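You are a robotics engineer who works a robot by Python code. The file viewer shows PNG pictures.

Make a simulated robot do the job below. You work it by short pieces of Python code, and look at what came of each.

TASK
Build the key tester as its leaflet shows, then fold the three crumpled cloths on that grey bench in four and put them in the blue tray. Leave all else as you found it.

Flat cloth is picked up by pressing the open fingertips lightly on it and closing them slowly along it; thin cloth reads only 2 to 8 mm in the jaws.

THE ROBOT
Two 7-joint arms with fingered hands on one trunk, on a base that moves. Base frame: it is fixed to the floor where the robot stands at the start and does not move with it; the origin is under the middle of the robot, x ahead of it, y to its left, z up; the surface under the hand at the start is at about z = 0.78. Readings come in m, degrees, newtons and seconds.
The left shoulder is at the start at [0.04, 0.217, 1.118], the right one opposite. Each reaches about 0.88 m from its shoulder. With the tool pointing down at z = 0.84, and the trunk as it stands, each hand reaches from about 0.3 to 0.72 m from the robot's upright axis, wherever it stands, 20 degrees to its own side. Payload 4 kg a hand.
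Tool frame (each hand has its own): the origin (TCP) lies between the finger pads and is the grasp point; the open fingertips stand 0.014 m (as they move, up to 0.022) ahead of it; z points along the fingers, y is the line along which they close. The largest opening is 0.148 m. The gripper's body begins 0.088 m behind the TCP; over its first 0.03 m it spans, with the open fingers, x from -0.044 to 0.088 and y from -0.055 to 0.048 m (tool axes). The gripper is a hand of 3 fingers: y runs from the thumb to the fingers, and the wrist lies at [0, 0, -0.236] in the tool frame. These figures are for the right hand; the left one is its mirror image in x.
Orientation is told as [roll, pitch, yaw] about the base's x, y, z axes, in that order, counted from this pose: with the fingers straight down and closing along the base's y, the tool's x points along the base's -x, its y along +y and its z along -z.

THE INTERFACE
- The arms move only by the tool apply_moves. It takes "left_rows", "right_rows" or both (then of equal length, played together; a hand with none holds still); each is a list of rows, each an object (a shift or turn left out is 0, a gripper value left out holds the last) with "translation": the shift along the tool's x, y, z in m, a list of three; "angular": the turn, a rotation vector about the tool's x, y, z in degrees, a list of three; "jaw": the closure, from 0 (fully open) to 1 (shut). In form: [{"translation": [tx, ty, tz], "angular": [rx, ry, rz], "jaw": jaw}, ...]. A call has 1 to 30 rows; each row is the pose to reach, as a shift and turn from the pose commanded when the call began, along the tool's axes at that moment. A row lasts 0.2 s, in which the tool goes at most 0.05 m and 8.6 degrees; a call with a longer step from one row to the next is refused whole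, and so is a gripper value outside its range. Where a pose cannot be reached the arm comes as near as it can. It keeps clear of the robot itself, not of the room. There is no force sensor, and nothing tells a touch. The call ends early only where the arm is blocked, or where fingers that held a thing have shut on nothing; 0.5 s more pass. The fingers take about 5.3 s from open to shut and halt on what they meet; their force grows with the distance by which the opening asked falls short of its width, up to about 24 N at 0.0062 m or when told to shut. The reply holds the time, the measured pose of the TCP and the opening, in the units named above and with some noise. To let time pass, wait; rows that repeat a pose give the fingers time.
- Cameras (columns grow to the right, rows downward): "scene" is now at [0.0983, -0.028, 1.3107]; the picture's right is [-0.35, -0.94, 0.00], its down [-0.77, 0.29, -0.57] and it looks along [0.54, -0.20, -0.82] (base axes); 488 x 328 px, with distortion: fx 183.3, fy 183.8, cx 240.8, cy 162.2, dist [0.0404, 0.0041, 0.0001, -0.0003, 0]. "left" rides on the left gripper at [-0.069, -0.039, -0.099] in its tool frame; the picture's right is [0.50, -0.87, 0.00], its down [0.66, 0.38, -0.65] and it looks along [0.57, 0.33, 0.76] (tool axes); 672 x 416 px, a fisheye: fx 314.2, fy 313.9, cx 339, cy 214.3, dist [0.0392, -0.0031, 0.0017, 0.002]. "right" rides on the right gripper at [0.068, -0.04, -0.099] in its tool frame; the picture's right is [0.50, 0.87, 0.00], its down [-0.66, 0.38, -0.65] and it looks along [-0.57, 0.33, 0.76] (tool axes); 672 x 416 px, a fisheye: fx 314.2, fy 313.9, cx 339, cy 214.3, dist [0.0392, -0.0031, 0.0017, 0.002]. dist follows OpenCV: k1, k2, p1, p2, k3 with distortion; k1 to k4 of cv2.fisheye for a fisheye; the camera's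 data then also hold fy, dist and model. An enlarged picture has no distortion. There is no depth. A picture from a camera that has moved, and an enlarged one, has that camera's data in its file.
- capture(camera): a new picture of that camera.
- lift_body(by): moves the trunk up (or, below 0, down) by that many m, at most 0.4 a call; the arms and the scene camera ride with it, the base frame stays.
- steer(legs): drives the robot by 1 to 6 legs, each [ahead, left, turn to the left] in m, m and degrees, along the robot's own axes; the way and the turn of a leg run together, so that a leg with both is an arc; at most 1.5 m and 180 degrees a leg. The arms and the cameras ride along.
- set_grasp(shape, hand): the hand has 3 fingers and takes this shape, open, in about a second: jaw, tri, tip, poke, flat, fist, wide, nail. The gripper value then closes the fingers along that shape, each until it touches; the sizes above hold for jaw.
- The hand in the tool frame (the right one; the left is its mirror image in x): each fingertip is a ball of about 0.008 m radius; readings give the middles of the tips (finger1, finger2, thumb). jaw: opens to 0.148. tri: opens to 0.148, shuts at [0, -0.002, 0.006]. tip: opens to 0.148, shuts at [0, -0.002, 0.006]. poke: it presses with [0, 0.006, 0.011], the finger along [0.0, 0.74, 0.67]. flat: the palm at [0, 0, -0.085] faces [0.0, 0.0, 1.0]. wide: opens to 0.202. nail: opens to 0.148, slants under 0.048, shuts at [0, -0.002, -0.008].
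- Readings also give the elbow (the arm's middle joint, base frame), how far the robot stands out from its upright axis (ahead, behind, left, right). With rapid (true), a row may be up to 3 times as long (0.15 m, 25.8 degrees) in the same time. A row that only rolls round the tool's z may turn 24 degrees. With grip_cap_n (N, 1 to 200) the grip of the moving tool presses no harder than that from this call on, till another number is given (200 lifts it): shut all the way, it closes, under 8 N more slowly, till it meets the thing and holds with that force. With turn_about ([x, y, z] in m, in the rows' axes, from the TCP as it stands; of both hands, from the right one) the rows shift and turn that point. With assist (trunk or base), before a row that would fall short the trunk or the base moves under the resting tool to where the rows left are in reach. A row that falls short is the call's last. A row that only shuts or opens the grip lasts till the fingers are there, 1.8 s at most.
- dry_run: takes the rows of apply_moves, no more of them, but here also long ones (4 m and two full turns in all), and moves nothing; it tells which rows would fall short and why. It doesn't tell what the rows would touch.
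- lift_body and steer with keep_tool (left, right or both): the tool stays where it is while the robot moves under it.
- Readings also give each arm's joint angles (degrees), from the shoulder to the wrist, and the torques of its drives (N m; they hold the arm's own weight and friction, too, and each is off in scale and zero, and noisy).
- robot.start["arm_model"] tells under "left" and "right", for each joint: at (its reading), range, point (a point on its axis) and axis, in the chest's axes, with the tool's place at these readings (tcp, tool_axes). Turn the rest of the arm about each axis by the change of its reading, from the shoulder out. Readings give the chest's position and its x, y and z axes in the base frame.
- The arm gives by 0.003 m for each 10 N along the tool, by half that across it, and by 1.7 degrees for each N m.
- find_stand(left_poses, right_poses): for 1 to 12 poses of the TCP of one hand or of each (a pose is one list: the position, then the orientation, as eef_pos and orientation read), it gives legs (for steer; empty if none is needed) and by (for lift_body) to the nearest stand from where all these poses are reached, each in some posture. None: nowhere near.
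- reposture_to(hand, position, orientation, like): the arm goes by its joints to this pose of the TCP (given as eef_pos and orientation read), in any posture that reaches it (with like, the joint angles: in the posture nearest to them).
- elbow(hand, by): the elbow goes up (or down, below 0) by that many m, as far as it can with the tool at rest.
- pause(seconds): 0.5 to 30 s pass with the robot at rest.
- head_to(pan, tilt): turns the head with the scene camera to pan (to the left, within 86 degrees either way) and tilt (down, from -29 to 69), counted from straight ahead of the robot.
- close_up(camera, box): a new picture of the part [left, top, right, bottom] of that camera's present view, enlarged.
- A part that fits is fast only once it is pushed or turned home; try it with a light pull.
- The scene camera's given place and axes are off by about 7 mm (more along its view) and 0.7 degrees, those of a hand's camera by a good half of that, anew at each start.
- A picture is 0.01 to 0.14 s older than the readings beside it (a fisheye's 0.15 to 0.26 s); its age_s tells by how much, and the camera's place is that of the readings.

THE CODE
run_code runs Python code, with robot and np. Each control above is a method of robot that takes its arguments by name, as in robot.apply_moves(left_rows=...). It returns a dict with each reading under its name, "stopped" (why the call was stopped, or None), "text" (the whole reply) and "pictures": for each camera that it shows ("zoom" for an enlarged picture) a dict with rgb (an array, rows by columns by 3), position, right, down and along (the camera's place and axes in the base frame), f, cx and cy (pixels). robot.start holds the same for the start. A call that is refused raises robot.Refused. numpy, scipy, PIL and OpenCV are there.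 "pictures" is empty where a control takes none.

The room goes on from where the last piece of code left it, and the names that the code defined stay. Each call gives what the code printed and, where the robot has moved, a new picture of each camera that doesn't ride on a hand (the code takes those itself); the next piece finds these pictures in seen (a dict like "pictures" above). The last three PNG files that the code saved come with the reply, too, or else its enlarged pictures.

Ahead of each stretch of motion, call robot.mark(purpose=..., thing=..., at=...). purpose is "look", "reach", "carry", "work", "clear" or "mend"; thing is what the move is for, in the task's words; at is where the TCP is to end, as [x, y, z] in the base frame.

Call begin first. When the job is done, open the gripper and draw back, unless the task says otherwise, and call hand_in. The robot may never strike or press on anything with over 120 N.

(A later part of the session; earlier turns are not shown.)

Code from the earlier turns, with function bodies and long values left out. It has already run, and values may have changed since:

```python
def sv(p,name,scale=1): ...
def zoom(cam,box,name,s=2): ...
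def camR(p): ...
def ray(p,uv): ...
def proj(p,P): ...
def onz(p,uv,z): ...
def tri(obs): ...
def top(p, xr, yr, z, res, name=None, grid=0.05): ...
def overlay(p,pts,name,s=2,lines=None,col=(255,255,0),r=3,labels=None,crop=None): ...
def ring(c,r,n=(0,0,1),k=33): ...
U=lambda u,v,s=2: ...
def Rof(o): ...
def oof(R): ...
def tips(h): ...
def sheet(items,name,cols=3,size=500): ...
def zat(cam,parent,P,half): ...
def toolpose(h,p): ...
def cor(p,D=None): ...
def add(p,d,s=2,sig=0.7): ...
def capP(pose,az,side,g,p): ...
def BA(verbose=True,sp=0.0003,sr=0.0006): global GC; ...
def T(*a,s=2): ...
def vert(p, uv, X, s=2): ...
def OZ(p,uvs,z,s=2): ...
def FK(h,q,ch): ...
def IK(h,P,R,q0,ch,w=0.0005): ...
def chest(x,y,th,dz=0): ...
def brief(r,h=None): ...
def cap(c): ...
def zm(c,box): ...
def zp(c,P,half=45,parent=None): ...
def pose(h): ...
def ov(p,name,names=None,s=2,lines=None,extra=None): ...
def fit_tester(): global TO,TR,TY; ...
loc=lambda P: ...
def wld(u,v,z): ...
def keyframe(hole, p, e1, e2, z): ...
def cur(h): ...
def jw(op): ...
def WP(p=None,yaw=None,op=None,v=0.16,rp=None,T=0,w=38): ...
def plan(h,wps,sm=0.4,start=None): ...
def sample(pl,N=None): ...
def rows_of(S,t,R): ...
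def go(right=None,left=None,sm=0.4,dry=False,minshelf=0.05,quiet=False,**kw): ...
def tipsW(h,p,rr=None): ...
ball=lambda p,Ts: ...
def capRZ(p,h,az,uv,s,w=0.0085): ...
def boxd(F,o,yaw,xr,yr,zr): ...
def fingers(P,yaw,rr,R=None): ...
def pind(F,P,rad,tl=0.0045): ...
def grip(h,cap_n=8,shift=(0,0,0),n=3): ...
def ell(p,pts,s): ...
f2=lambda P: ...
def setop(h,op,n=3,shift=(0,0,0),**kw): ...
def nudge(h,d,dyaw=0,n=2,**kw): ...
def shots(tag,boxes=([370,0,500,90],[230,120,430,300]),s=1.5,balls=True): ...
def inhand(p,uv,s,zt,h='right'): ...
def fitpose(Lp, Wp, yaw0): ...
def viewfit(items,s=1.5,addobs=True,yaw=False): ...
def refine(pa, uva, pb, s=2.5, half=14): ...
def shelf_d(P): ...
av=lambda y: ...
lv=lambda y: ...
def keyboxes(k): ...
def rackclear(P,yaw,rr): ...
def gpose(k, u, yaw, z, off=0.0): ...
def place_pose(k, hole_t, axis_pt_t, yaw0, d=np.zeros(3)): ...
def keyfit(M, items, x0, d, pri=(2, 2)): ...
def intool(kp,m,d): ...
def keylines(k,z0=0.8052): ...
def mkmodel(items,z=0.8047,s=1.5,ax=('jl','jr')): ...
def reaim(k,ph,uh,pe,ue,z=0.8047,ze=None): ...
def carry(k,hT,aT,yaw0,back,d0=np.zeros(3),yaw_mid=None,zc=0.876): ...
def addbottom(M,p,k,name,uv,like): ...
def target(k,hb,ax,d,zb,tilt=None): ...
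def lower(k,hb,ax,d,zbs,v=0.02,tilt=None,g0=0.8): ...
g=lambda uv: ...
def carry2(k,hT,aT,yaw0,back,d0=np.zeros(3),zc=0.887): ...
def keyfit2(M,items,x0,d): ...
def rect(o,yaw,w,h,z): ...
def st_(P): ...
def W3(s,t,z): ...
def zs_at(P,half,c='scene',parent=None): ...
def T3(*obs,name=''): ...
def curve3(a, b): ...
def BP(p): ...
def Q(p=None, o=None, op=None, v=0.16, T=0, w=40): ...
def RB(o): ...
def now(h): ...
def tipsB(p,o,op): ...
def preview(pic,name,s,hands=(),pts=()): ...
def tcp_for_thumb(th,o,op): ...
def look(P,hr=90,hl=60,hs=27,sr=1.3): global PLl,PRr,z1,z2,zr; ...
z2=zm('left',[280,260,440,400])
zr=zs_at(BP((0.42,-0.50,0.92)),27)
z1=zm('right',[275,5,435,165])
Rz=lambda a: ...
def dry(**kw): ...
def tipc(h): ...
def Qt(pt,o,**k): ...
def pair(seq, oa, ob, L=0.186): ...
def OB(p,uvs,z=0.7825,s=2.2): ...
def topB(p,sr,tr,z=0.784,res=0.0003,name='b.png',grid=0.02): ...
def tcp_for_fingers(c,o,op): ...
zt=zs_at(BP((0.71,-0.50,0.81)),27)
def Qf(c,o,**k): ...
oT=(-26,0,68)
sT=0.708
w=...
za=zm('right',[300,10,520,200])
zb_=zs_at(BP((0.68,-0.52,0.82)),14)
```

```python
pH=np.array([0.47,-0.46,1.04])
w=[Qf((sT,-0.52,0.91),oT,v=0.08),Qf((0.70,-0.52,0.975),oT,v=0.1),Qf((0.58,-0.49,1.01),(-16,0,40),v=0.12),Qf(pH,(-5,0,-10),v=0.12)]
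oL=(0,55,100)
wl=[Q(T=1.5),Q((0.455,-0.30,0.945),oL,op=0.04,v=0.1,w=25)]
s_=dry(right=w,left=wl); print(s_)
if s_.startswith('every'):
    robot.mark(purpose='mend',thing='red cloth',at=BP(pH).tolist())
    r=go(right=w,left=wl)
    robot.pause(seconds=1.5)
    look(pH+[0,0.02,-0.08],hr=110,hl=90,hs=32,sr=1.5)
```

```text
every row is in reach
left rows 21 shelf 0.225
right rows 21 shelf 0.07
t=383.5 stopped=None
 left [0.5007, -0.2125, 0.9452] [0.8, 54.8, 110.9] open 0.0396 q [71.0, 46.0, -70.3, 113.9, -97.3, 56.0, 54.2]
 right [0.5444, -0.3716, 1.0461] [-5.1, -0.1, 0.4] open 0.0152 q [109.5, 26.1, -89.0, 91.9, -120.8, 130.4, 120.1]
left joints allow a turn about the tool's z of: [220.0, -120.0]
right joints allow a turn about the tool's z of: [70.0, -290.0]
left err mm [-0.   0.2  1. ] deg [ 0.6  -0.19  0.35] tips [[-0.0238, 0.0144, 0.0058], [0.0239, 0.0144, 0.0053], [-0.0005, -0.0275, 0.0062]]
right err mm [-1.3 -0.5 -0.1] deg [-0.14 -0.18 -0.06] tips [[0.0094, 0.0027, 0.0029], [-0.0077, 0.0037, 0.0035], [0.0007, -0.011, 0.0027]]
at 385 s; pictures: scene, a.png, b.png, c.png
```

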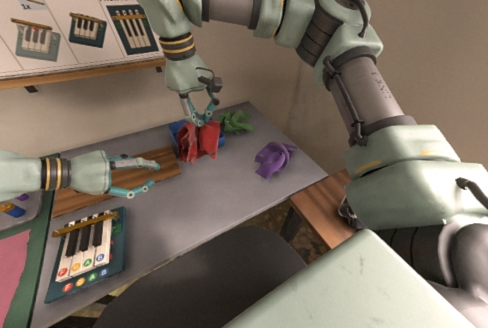

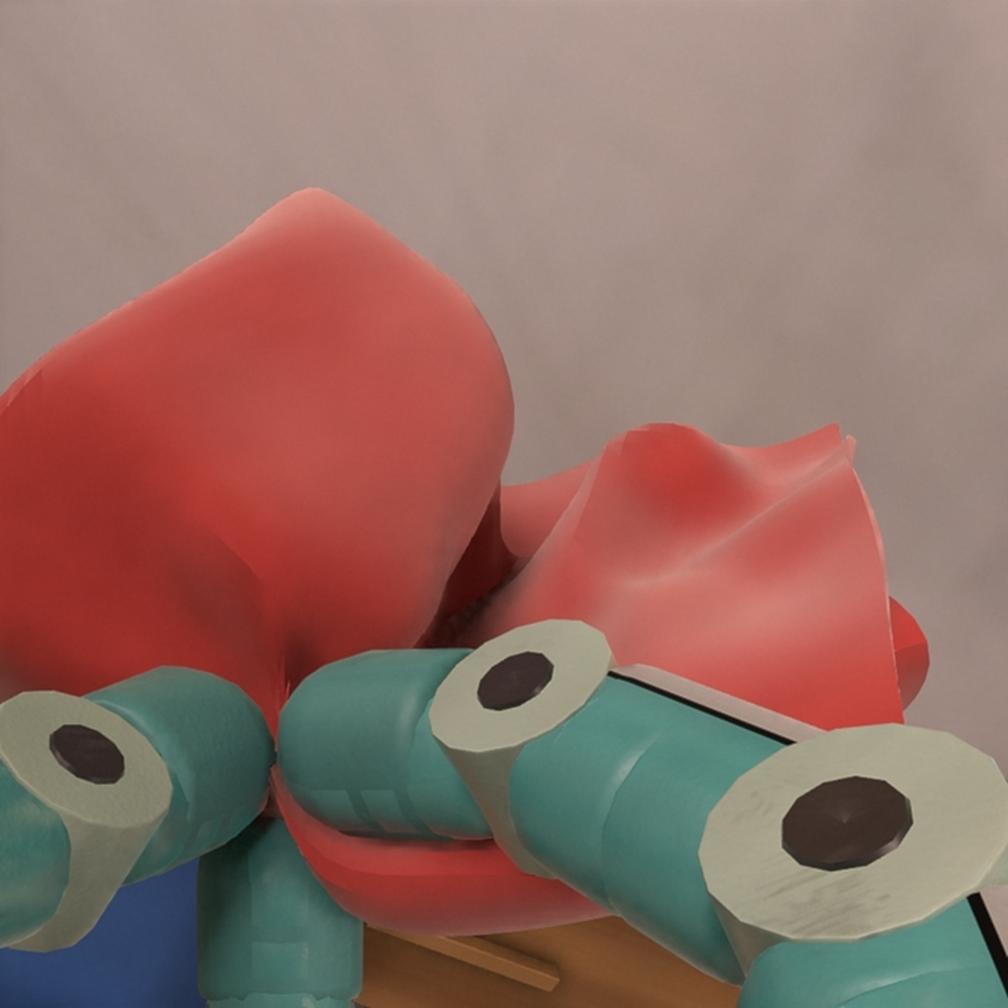

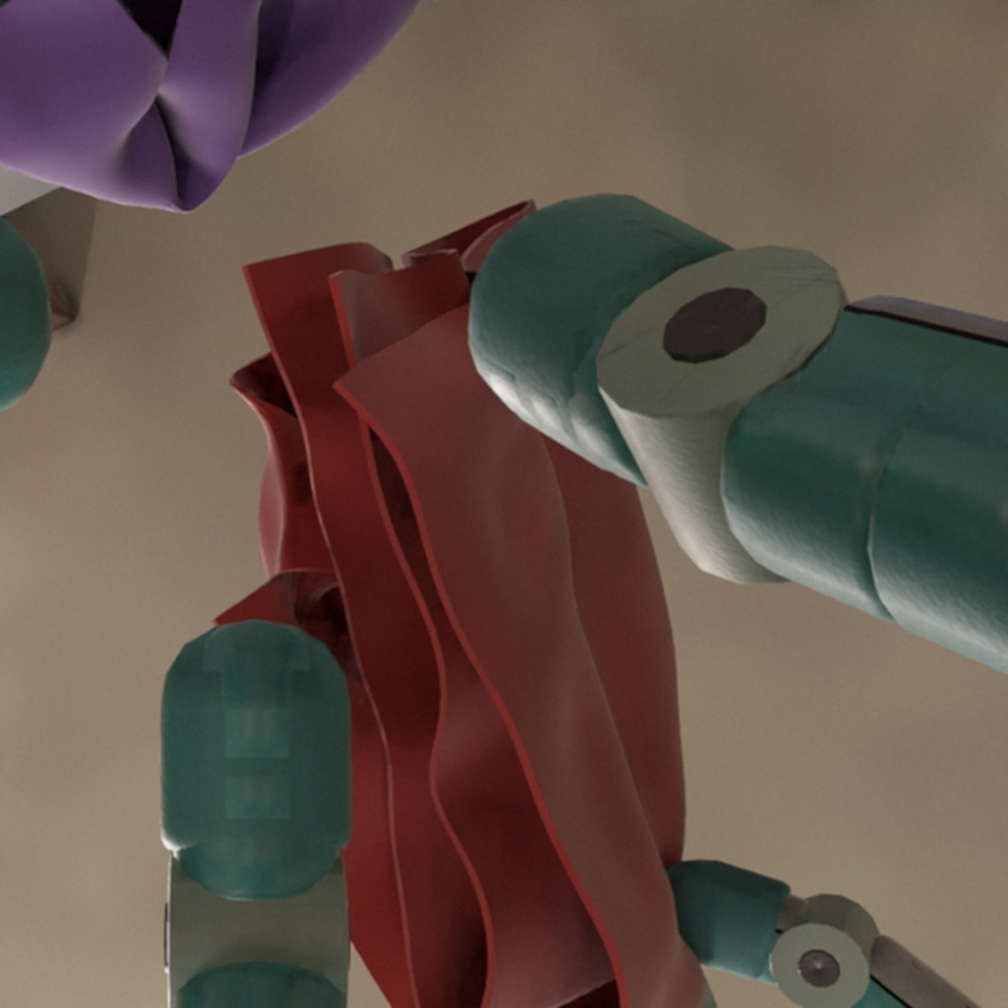

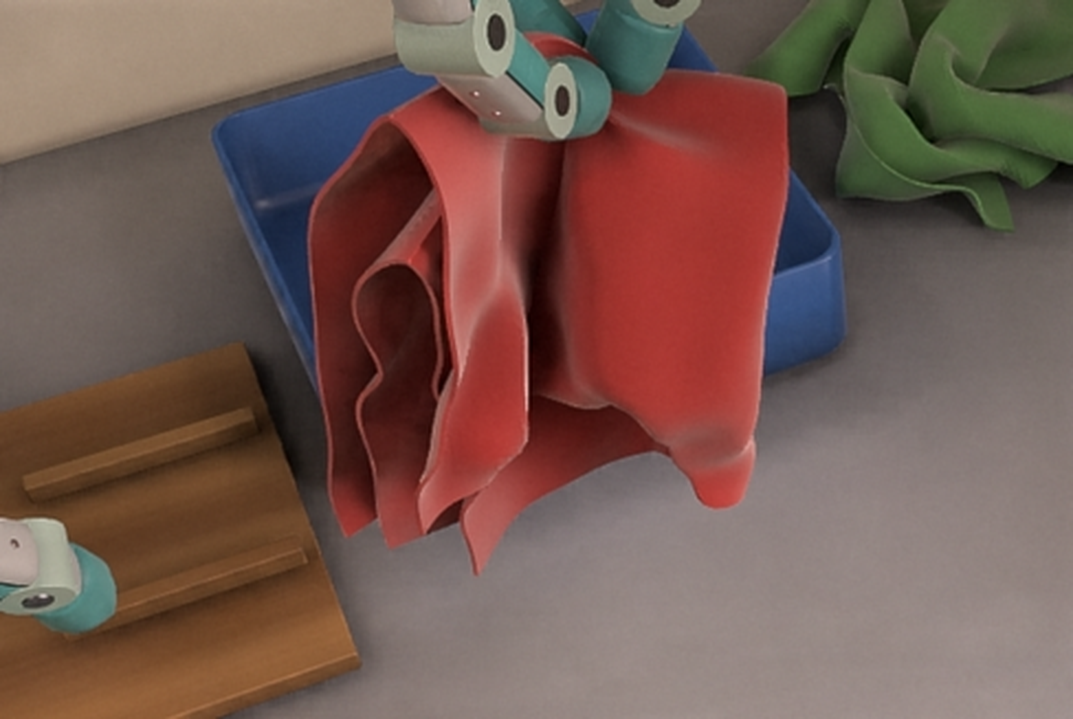

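```python
print(now('right'), now('left'))
```

```text
(array([ 0.4679, -0.4645,  1.0461]), array([ -5.1559,  -0.1806, -10.007 ])) (array([ 0.4548, -0.2996,  0.9457]), array([  0.6454,  54.7618, 100.3865]))
at 385 s; pictures: none, as the robot has not moved
```

```python
look((0.47,-0.44,0.96),'full','full',40)
```

```text
at 385 s; pictures: a.png, b.png, c.png
```

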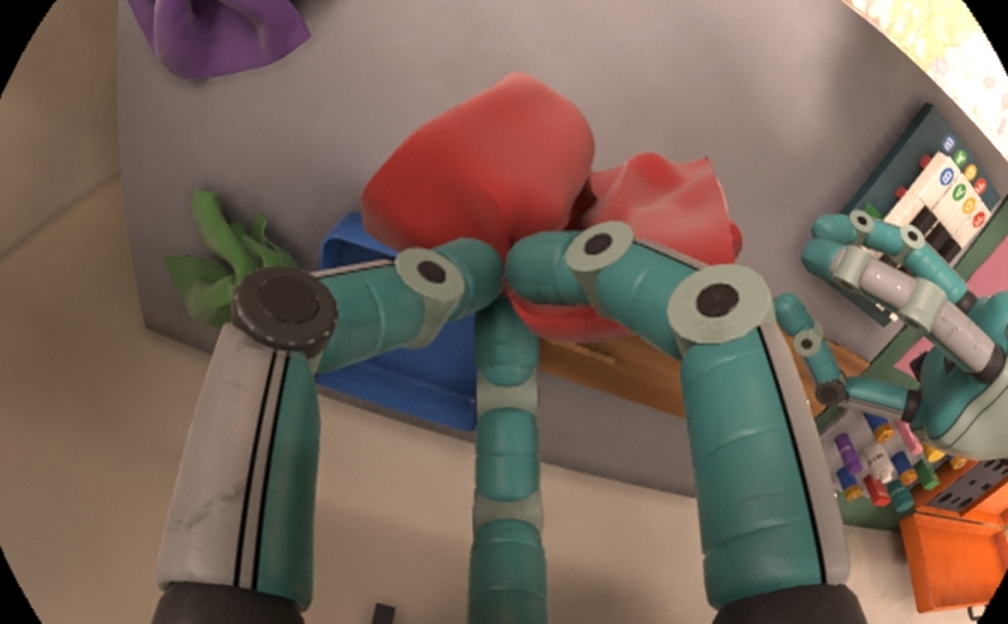

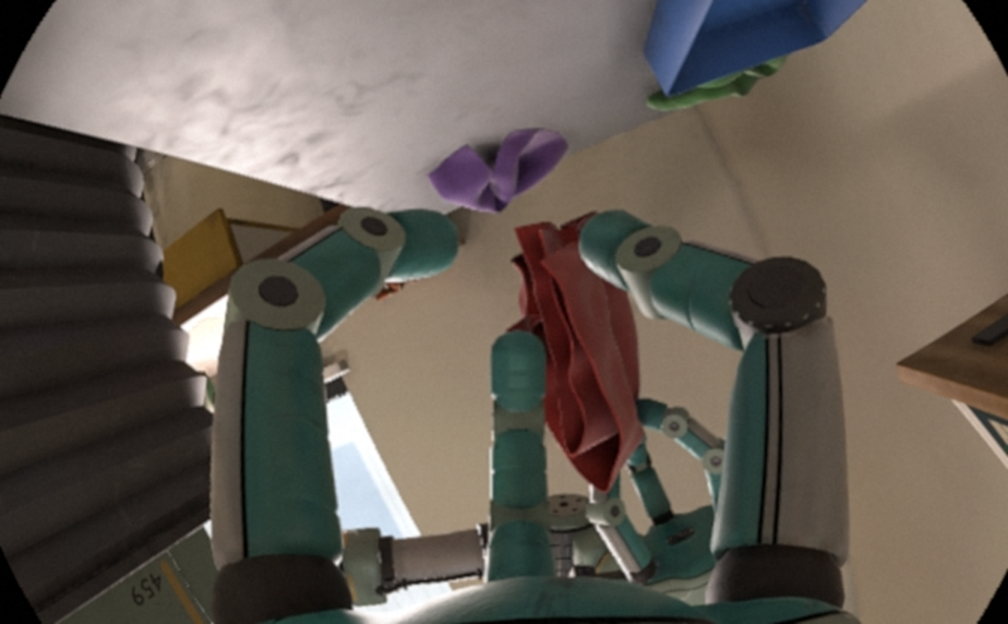

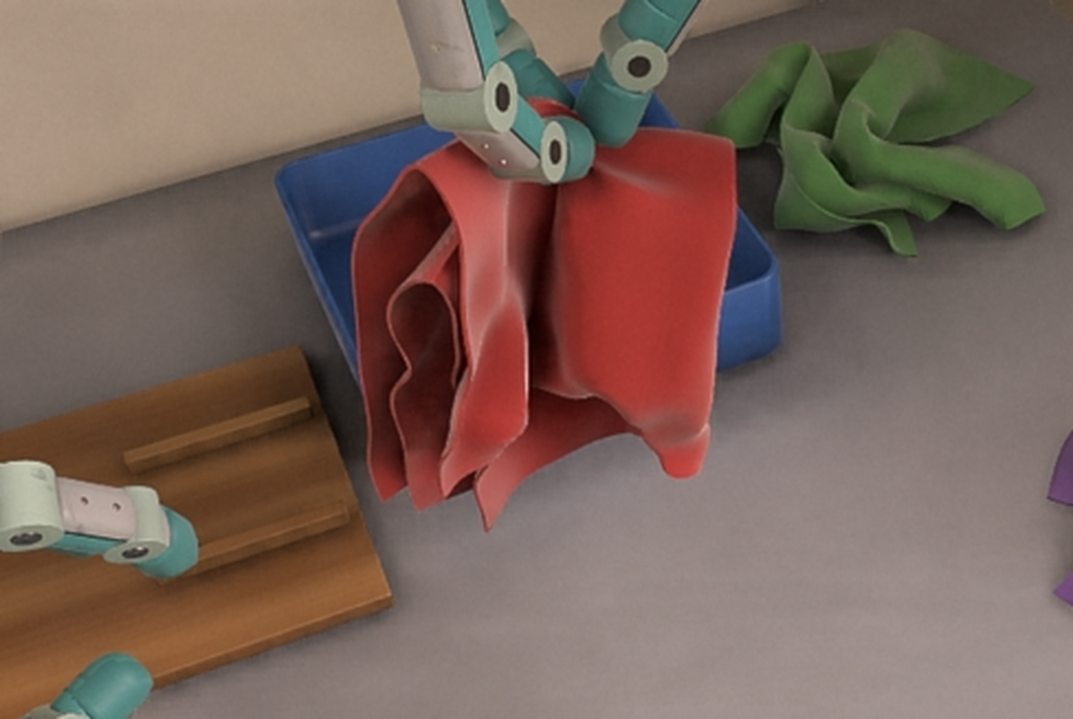

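```python
look((0.48,-0.42,0.935),0,60,24,sr=1.5)
```

```text
at 385 s; pictures: b.png, c.png
```

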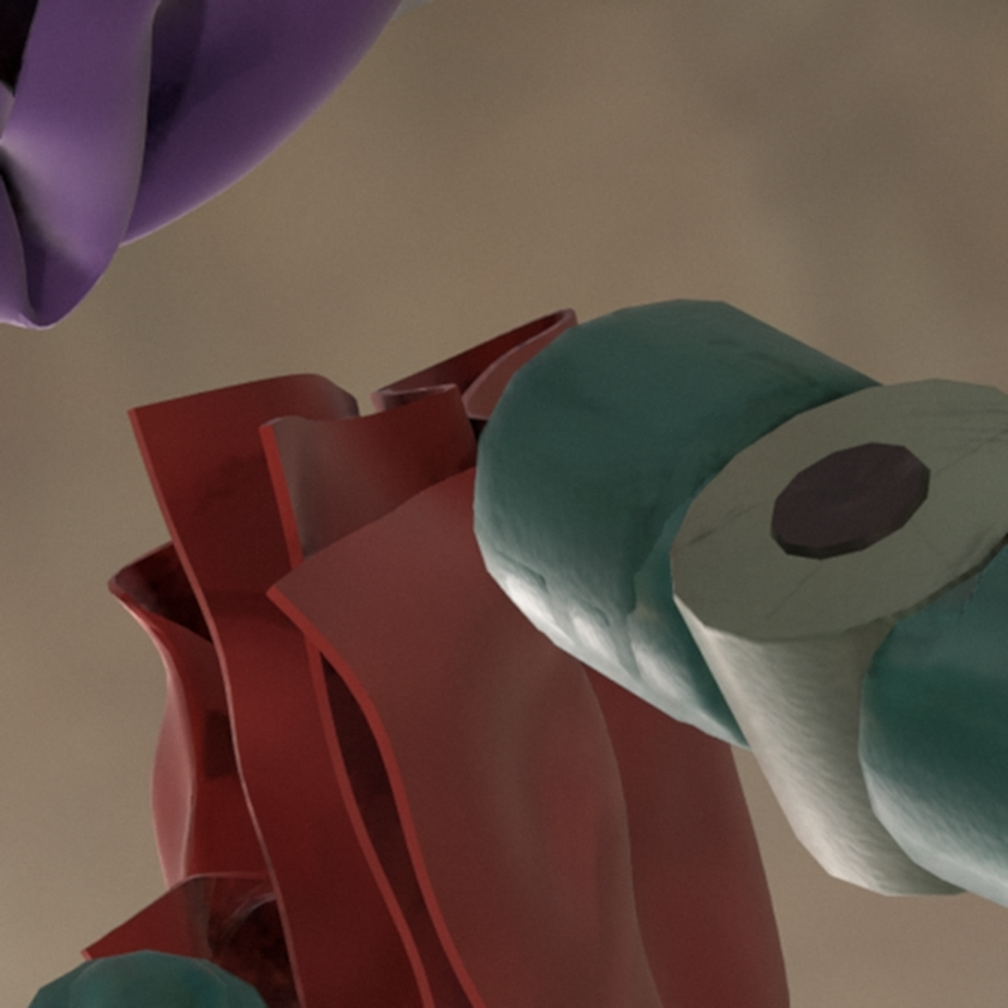

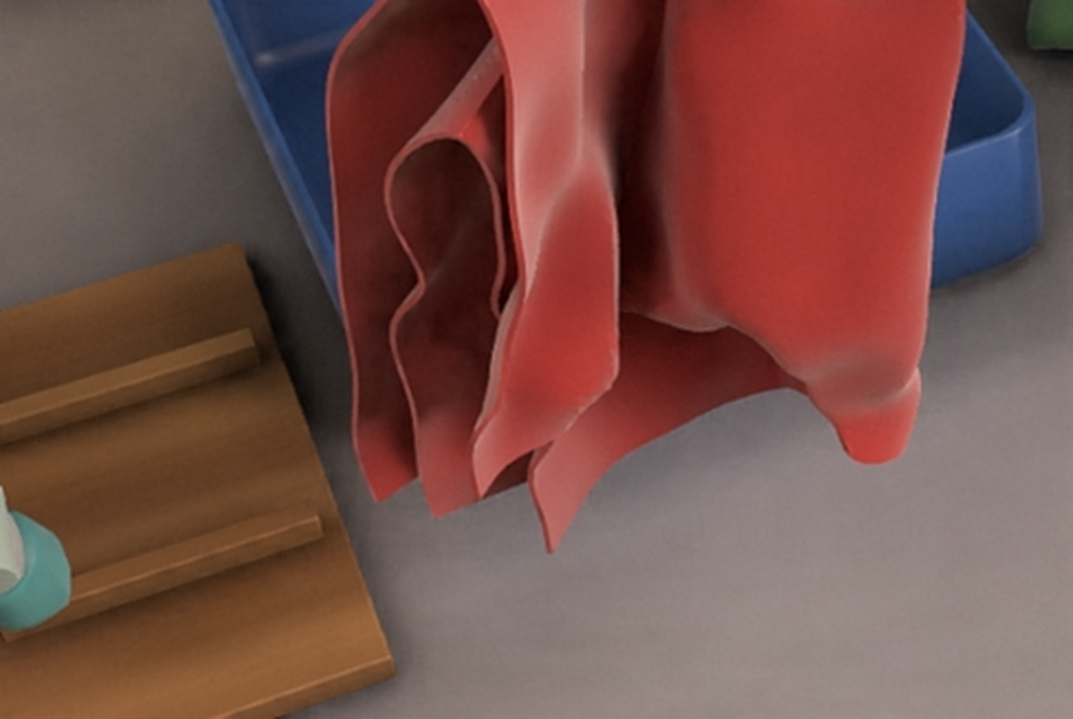

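```python
B=T3((z2,1.5,(270,593)),(zr,2.2,(378,500)),name='B')
C=T3((z2,1.5,(264,428)),(zr,2.2,(436,516)),name='C')
D=T3((z2,1.5,(131,410)),(zr,2.2,(551,552)),name='D')
A=T3((z2,1.5,(86,952)),(zr,2.2,(481,497)),name='A')
print('B side edge')
curve3((z2,1.5,[(320,640),(365,705),(400,800),(440,930),(475,1000)]),(zr,2.2,[(378,500),(357,455),(353,370),(338,280),(330,150),(331,70),(380,0)]))
print('B bottom edge')
curve3((zr,2.2,[(415,478)]),(z2,1.5,[(270,593),(330,545),(400,505),(472,468)]))
print('C side')
curve3((z2,1.5,[(295,555),(315,660),(345,810),(400,930)]),(zr,2.2,[(436,516),(416,475),(412,420),(393,345),(400,315),(423,283),(390,210),(392,165)]))
print('D side')
curve3((z2,1.5,[(175,540),(215,640),(240,770),(280,900)]),(zr,2.2,[(551,552),(530,485),(533,452),(520,400),(497,310),(500,250),(485,165)]))
print(tipsB(*now('left'),0.04))
```

```text
B [ 0.4599 -0.3826  0.9338] err mm [0.6 0.6]
C [ 0.4648 -0.392   0.9197] err mm [0.7 0.7]
D [ 0.4535 -0.4098  0.9107] err mm [0.6 0.6]
A [ 0.4297 -0.3982  0.9562] err mm [0.8 0.8]
B side edge
(320, 640) [[0.462, -0.382, 0.94]]
(365, 705) [[0.464, -0.383, 0.946]]
(400, 800) [[0.463, -0.385, 0.955]]
(440, 930) [[0.462, -0.386, 0.967]]
(475, 1000) [[0.462, -0.387, 0.974]]
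B bottom edge
(415, 478) [[0.462, -0.39, 0.933]]
C side
(295, 555) [[0.463, -0.391, 0.932]]
(315, 660) [[0.461, -0.392, 0.941]]
(345, 810) [[0.458, -0.393, 0.954]]
(400, 930) [[0.458, -0.394, 0.966]]
D side
(175, 540) [[0.453, -0.41, 0.924]]
(215, 640) [[0.452, -0.41, 0.935]]
(240, 770) [[0.449, -0.411, 0.947]]
(280, 900) [[0.447, -0.412, 0.96]]
[[ 0.4443 -0.3204  0.9622]
 [ 0.4393 -0.2929  0.9226]
 [ 0.4832 -0.2995  0.9422]]
at 385 s; pictures: none, as the robot has not moved
```

```python
z2o,zro=z2,zr
look(A+[0.004,-0.008,0.005],55,55,22,sr=1.5)
```

```text
at 385 s; pictures: a.png, b.png, c.png
```

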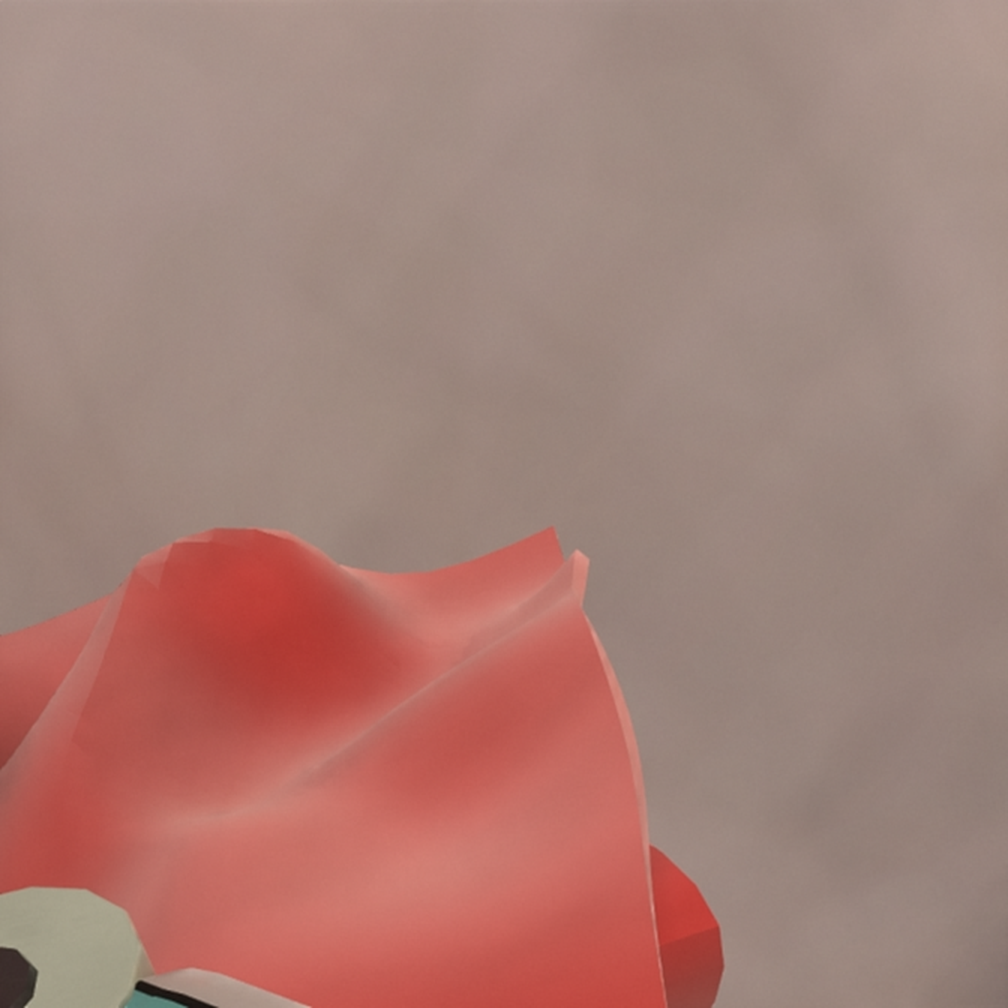

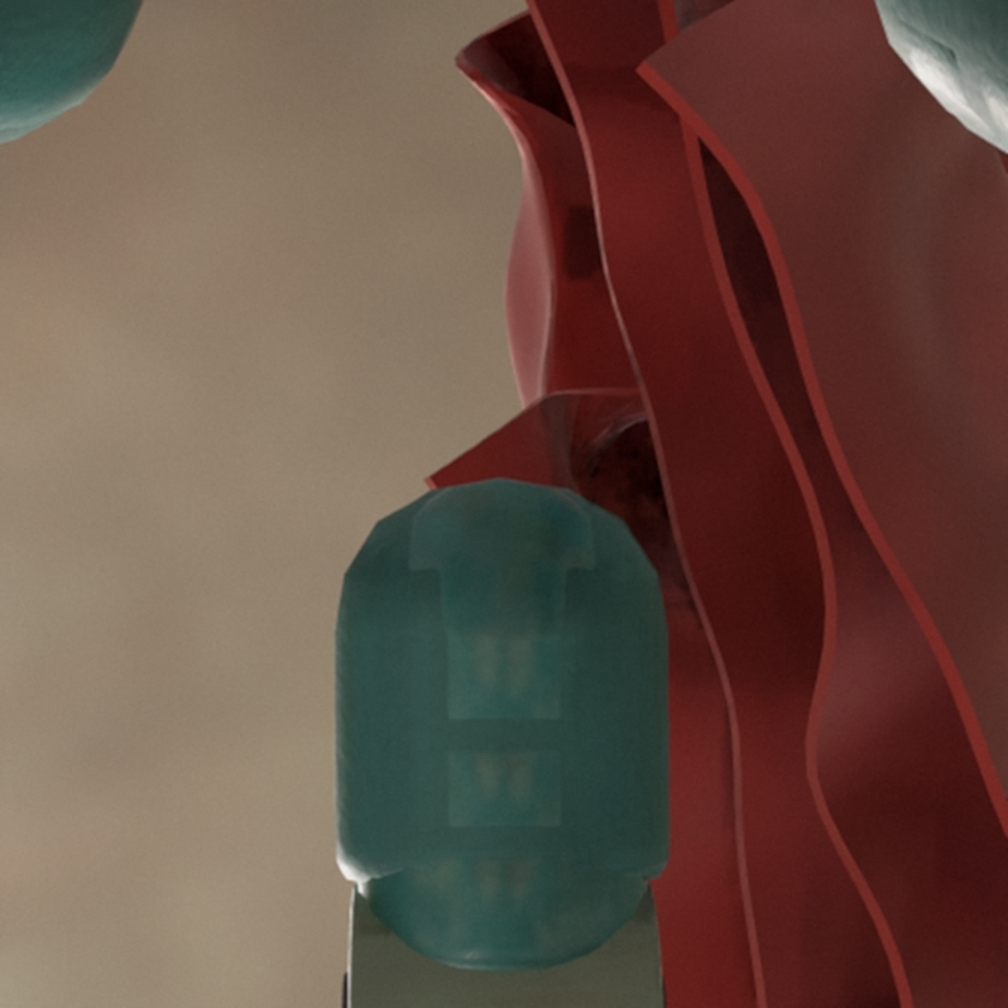

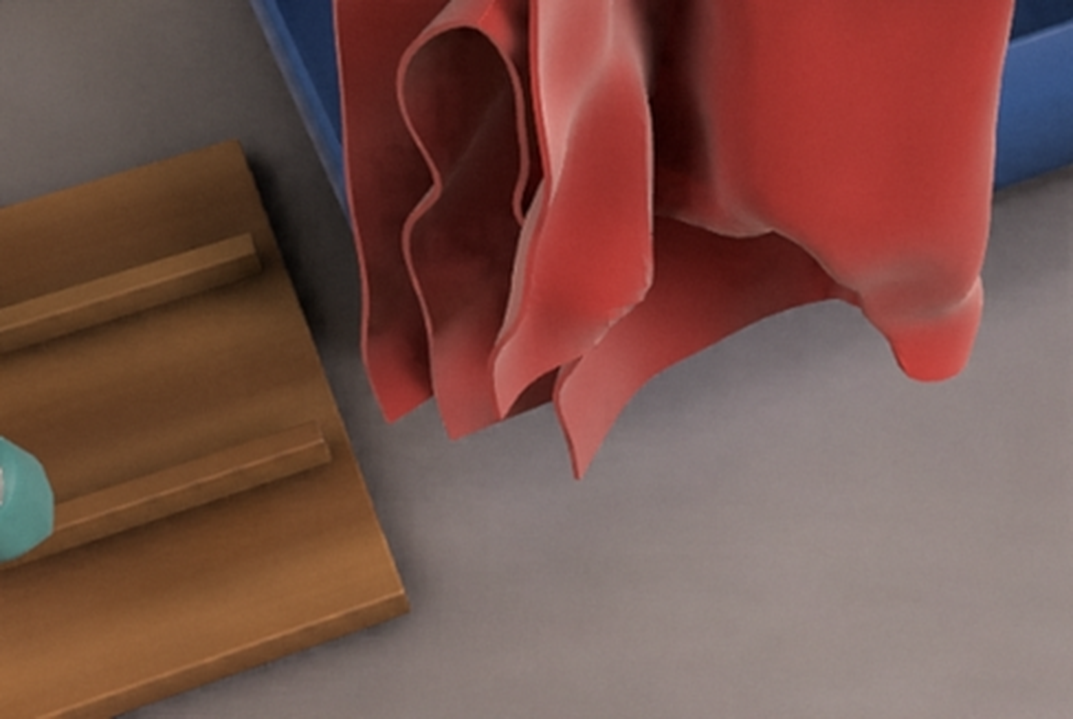

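```python
A=T3((z1,1.5,(553,527)),(z2,1.5,(427,481)),(zr,2.2,(502,418)),name='A')
print('side')
curve3((zr,2.2,[(493,375),(500,350),(515,270),(545,185),(533,90),(530,5)]),(z1,1.5,[(553,527),(565,560),(580,552),(588,560),(583,607),(620,700),(645,830),(662,1000)]))
print('bottom')
curve3((z2,1.5,[(490,436),(548,395),(640,390)]),(zr,2.2,[(502,418),(520,390),(556,367),(600,340),(640,300),(653,270)]))
curve3((z1,1.5,[(480,558),(420,572),(340,565),(240,528),(150,552)]),(zr,2.2,[(502,418),(520,390),(556,367),(600,340),(640,300),(653,270),(653,150)]))
```

```text
A [ 0.4292 -0.3979  0.9564] err mm [0.4 0.8 0.6]
side
(493, 375) [[0.428, -0.399, 0.967]]
(500, 350) [[0.427, -0.401, 0.972]]
(515, 270) [[0.427, -0.407, 0.988]]
(545, 185) [[0.425, -0.414, 1.004]]
(533, 90) [[0.426, -0.416, 1.022]]
(530, 5) [[0.427, -0.419, 1.036]]
bottom
(490, 436) [[0.435, -0.406, 0.956]]
(548, 395) [[0.439, -0.418, 0.955]]
(640, 390) [[0.446, -0.43, 0.958]]
(480, 558) [[0.434, -0.4, 0.952]]
(420, 572) [[0.437, -0.404, 0.953]]
(340, 565) [[0.438, -0.411, 0.954]]
(240, 528) [[0.437, -0.422, 0.96], [0.432, -0.43, 0.985]]
(150, 552) [[0.441, -0.428, 0.962], [0.44, -0.43, 0.966]]
at 385 s; pictures: none, as the robot has not moved
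```

```python
oL=(0,55,110); cA=np.array([0.4188,-0.4205,0.969])
w=[Qt(cA-0.05*av(-70)+[0,0,0.004],oL,op=0.028,v=0.14),Qt(cA,oL,v=0.07)]
print(dry(left=w))
print(tipsB(cA-RB(oL)@np.array([0,-0.001,0.003]),oL,0.028))
robot.mark(purpose='mend',thing='corner of the red cloth',at=BP(cA).tolist())
go(left=w); robot.pause(0.5)
look(cA+[0.012,0,0],70,70,24,sr=1.5)
```

```text
every row is in reach
[[ 0.412  -0.437   0.983 ]
 [ 0.4046 -0.4165  0.9518]
 [ 0.4393 -0.4155  0.9674]]
left rows 9 shelf 0.269
t=387.6 stopped=None
 left [0.4851, -0.3367, 0.9694] [-0.1, 55.2, 120.4] open 0.0286 q [73.8, 28.8, -72.5, 126.1, -138.1, 65.2, 100.6]
left joints allow a turn about the tool's z of: [340.0, -110.0]
left err mm [-0.  -0.5 -0.5] deg [-0.24  0.17 -0.13] tips [[-0.019, 0.0121, 0.0058], [0.0191, 0.0112, 0.0061], [0.0008, -0.022, 0.0069]]
Traceback (most recent call last):
  File "code169", line 6, in <module>
    go(left=w); robot.pause(0.5)
                ~~~~~~~~~~~^^^^^
TypeError: Robot.__getattr__.<locals>.call() takes 0 positional arguments but 1 was given
at 388 s; pictures: scene
```

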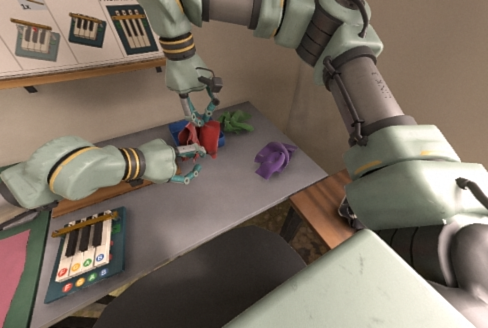

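```python
def pause(s): return robot.pause(seconds=s)
look(cA+[0.012,0,0],70,70,24,sr=1.5)
```

```text
at 388 s; pictures: a.png, b.png, c.png
```

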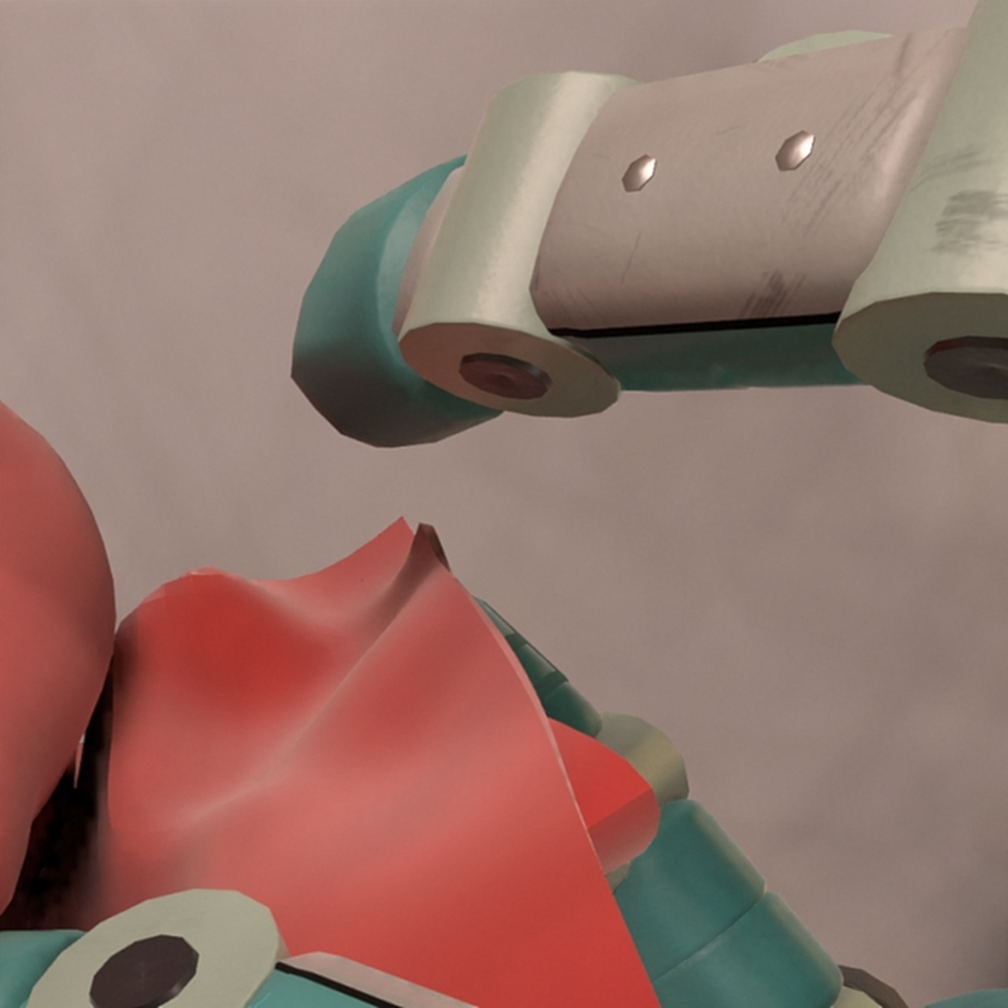

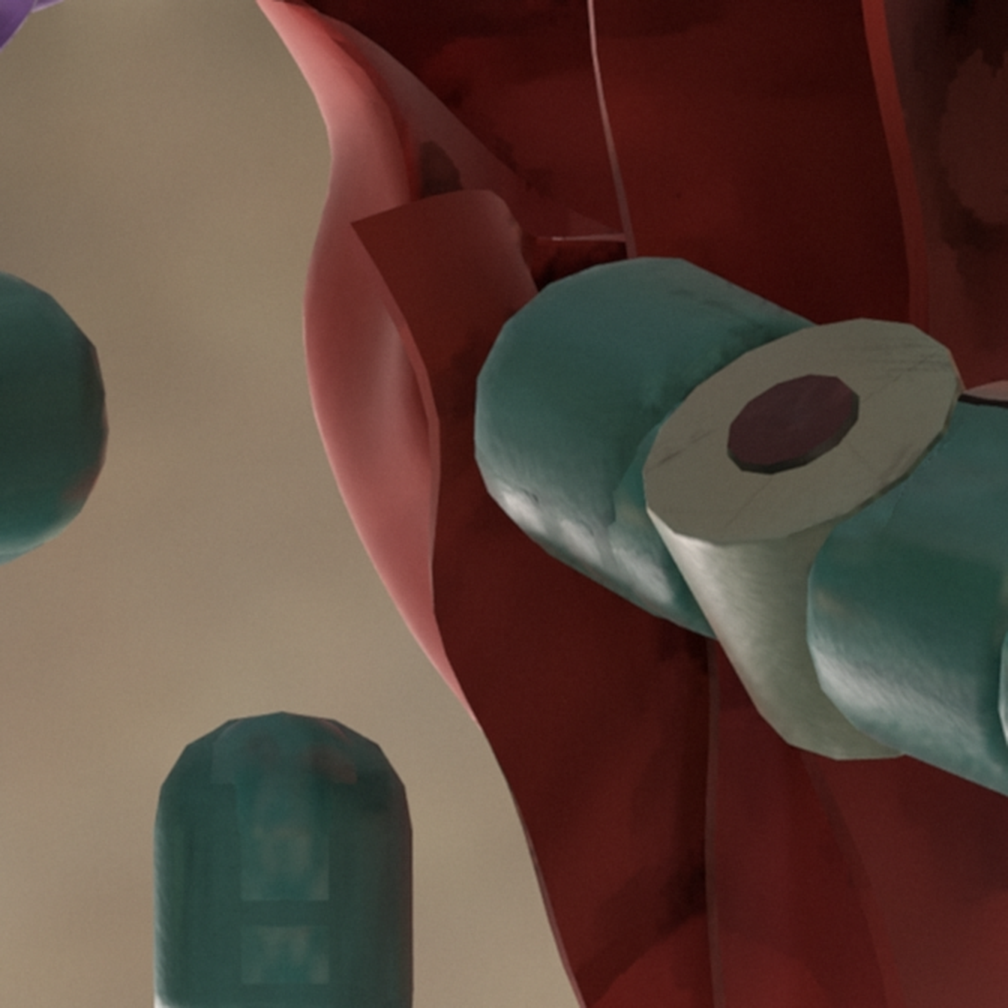

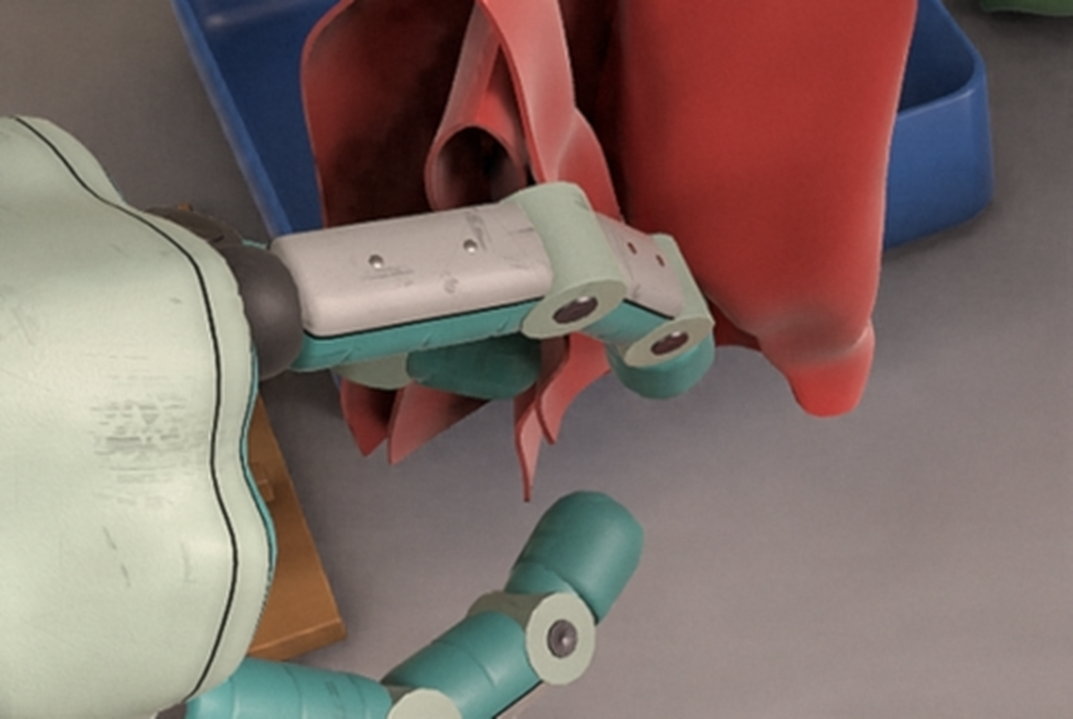

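```python
A=T3((z1,1.5,(402,517)),(z2,1.5,(352,222)),(zr,2.2,(551,443)),name='A')
curve3((z2,1.5,[(412,340),(437,430),(434,600),(470,710),(520,820),(570,980)]),(z1,1.5,[(402,517),(420,525),(433,527),(450,570),(510,650),(560,750),(605,870),(660,1000)]))
print(tipsB(*now('left'),0.028), tipc('left'))
print(st_(cor(z2)['position']))
```

```text
A [ 0.4302 -0.4196  0.9488] err mm [0.4 0.6 0.3]
(412, 340) [[0.43, -0.416, 0.957]]
(437, 430) [[0.43, -0.418, 0.963]]
(434, 600) [[0.426, -0.424, 0.972]]
(470, 710) [[0.426, -0.425, 0.98]]
(520, 820) [[0.426, -0.426, 0.987]]
(570, 980) [[0.425, -0.429, 0.999]]
[[ 0.4118 -0.4375  0.9825]
 [ 0.4045 -0.417   0.9512]
 [ 0.4391 -0.4159  0.9669]] [ 0.4186 -0.421   0.9685]
[ 0.4093 -0.2891  0.97  ]
at 388 s; pictures: none, as the robot has not moved
```

```python
cA=np.array([0.4165,-0.438,0.961])
go(left=[Qt(cA,oL,v=0.04)]); pause(0.5)
look(cA+[0.012,0,0],70,70,24,sr=1.5)
```

```text
left rows 5 shelf 0.334
t=389.1 stopped=None
 left [0.4862, -0.3526, 0.9624] [-0.1, 55.2, 120.4] open 0.0286 q [74.0, 26.4, -74.4, 125.2, -140.7, 64.9, 102.8]
left joints allow a turn about the tool's z of: [340.0, -110.0]
left err mm [0.2 1.3 0.4] deg [-0.25  0.18 -0.15] tips [[-0.019, 0.0121, 0.0058], [0.0191, 0.0112, 0.0061], [0.0008, -0.022, 0.0069]]
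at 390 s; pictures: scene, a.png, b.png, c.png
```

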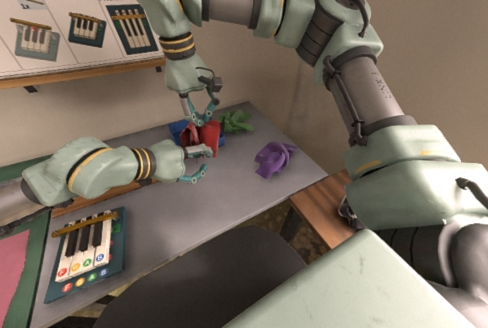

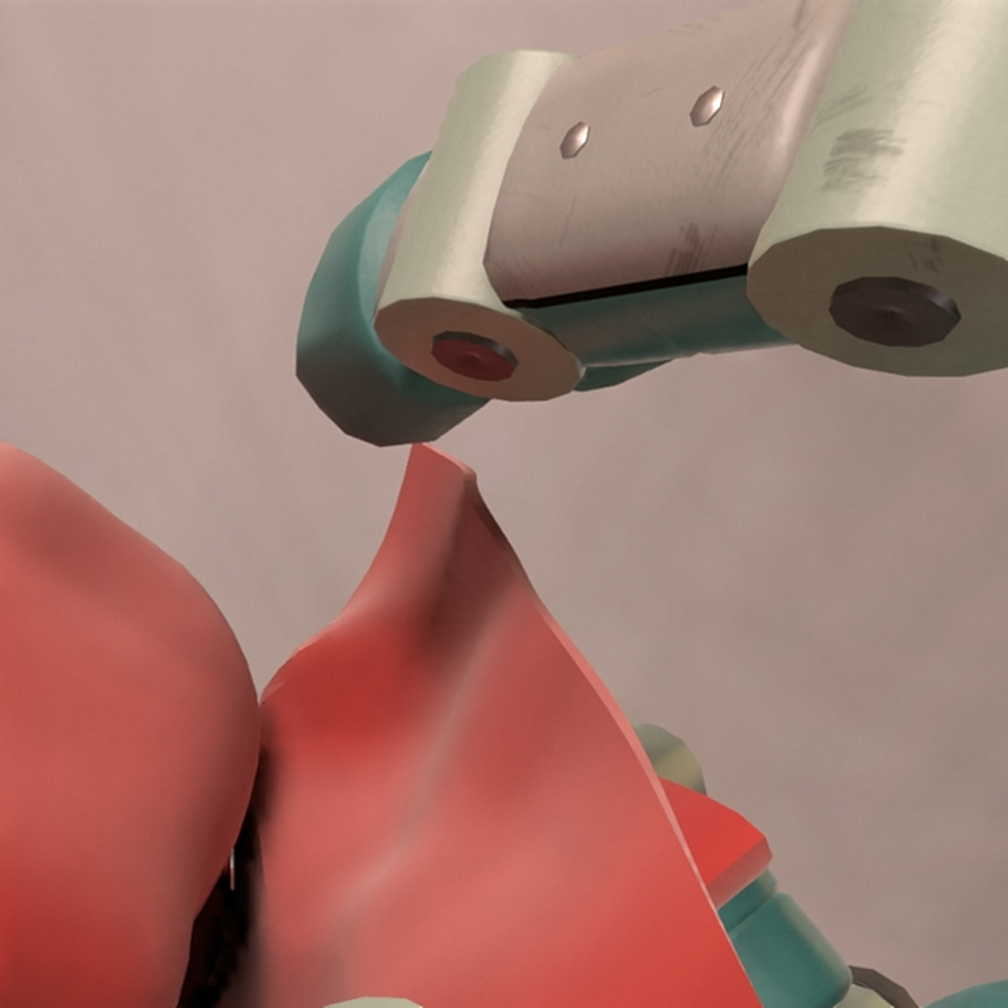

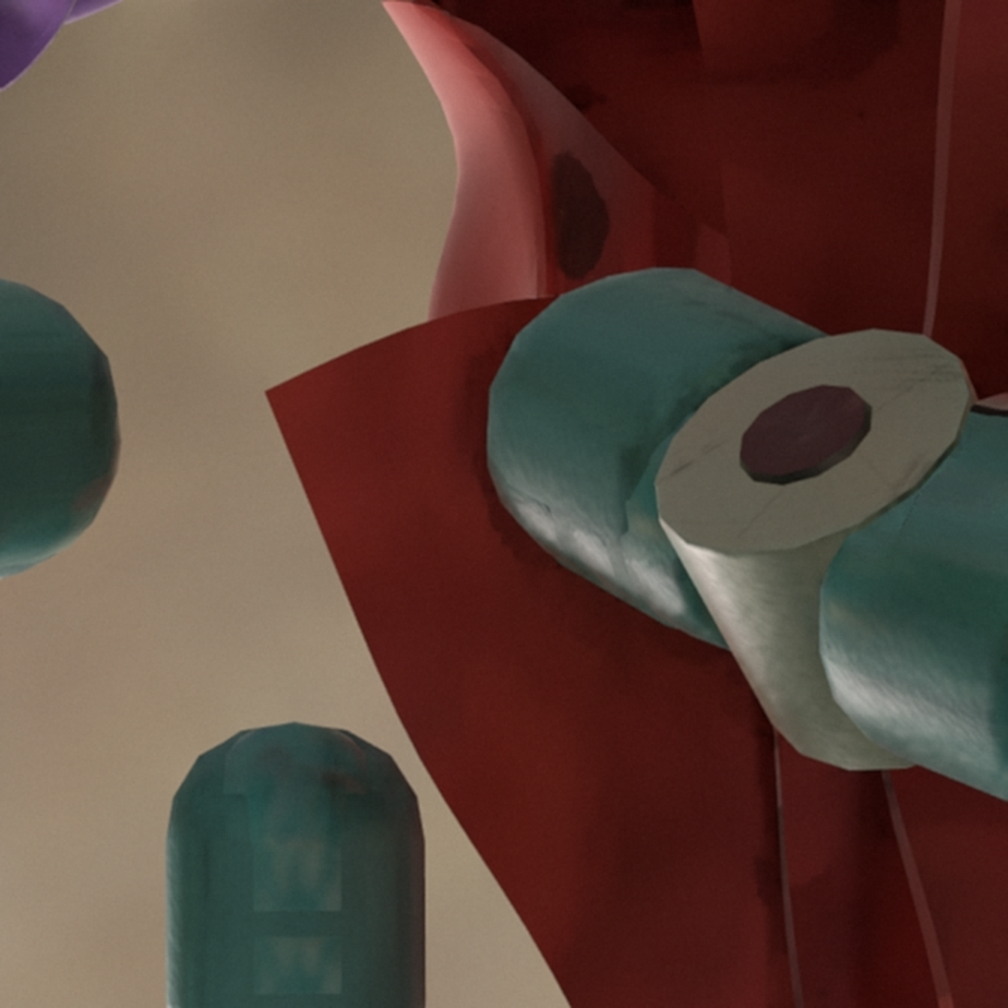

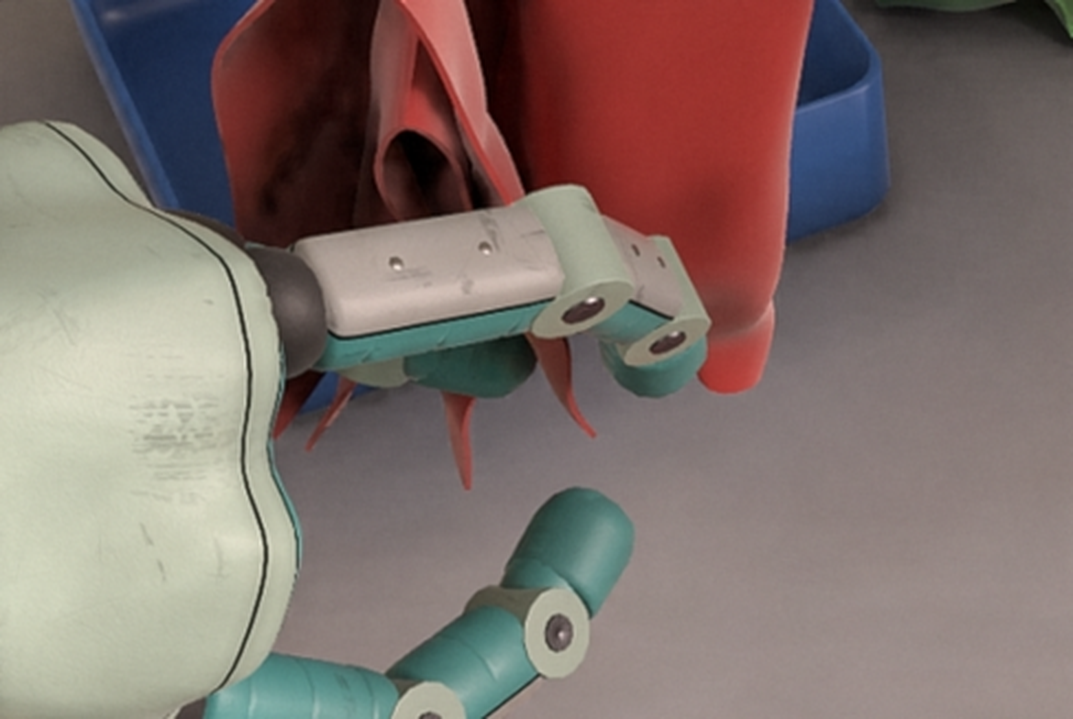

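```python
A=T3((z1,1.5,(415,442)),(z2,1.5,(265,392)),(zr,2.2,(595,436)),name='A')
curve3((z2,1.5,[(310,500),(380,670),(440,800),(510,900),(565,1000)]),(z1,1.5,[(415,442),(470,470),(485,510),(540,605),(610,700),(660,780),(720,920),(755,1000)]))
curve3((z2,1.5,[(340,352),(430,320),(540,298)]),(z1,1.5,[(415,442),(385,530),(345,605),(290,655),(260,700)]))
print(tipsB(*now('left'),0.028), tipc('left'))
```

```text
A [ 0.4196 -0.4438  0.947 ] err mm [0.1 0.4 0.5]
(310, 500) [[0.419, -0.439, 0.955]]
(380, 670) [[0.419, -0.441, 0.967]]
(440, 800) [[0.419, -0.441, 0.976]]
(510, 900) [[0.42, -0.44, 0.983]]
(565, 1000) [[0.421, -0.439, 0.991]]
(340, 352) [[0.425, -0.443, 0.947]]
(430, 320) [[0.431, -0.443, 0.948]]
(540, 298) [[0.439, -0.445, 0.949]]
[[ 0.4098 -0.4537  0.9754]
 [ 0.4024 -0.4332  0.9441]
 [ 0.4371 -0.4321  0.9598]] [ 0.4165 -0.4371  0.9614]
at 390 s; pictures: none, as the robot has not moved
```

```python
th=np.array([0.4365,-0.433,0.962]); o2=(0,52,136)
w=[Q(tcp_for_thumb(th,o2,0.028),o2,w=30),Q(tcp_for_thumb(th,o2,0.006),o2,op=0.0,T=1.2),Q(T=0.4)]
print(dry(left=w))
go(left=w,grip_cap_n=14); pause(0.5)
look(tipc('left'),90,90,30,sr=1.3)
```

```text
every row is in reach
left rows 15 shelf 0.34
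t=393.0 stopped=None
 left [0.4968, -0.3545, 0.9647] [-0.1, 51.6, 146.2] open 0.0129 q [100.6, 15.5, -102.1, 130.3, -163.8, 77.2, 156.2]
left joints allow a turn about the tool's z of: [350.0, -20.0]
left err mm [-0.1 -0.5  0.1] deg [-0.24 -0.32 -0.37] tips [[-0.0057, 0.0028, 0.0016], [0.0057, 0.0041, 0.0017], [0.0003, -0.0093, 0.004]]
at 394 s; pictures: scene, a.png, b.png, c.png
```

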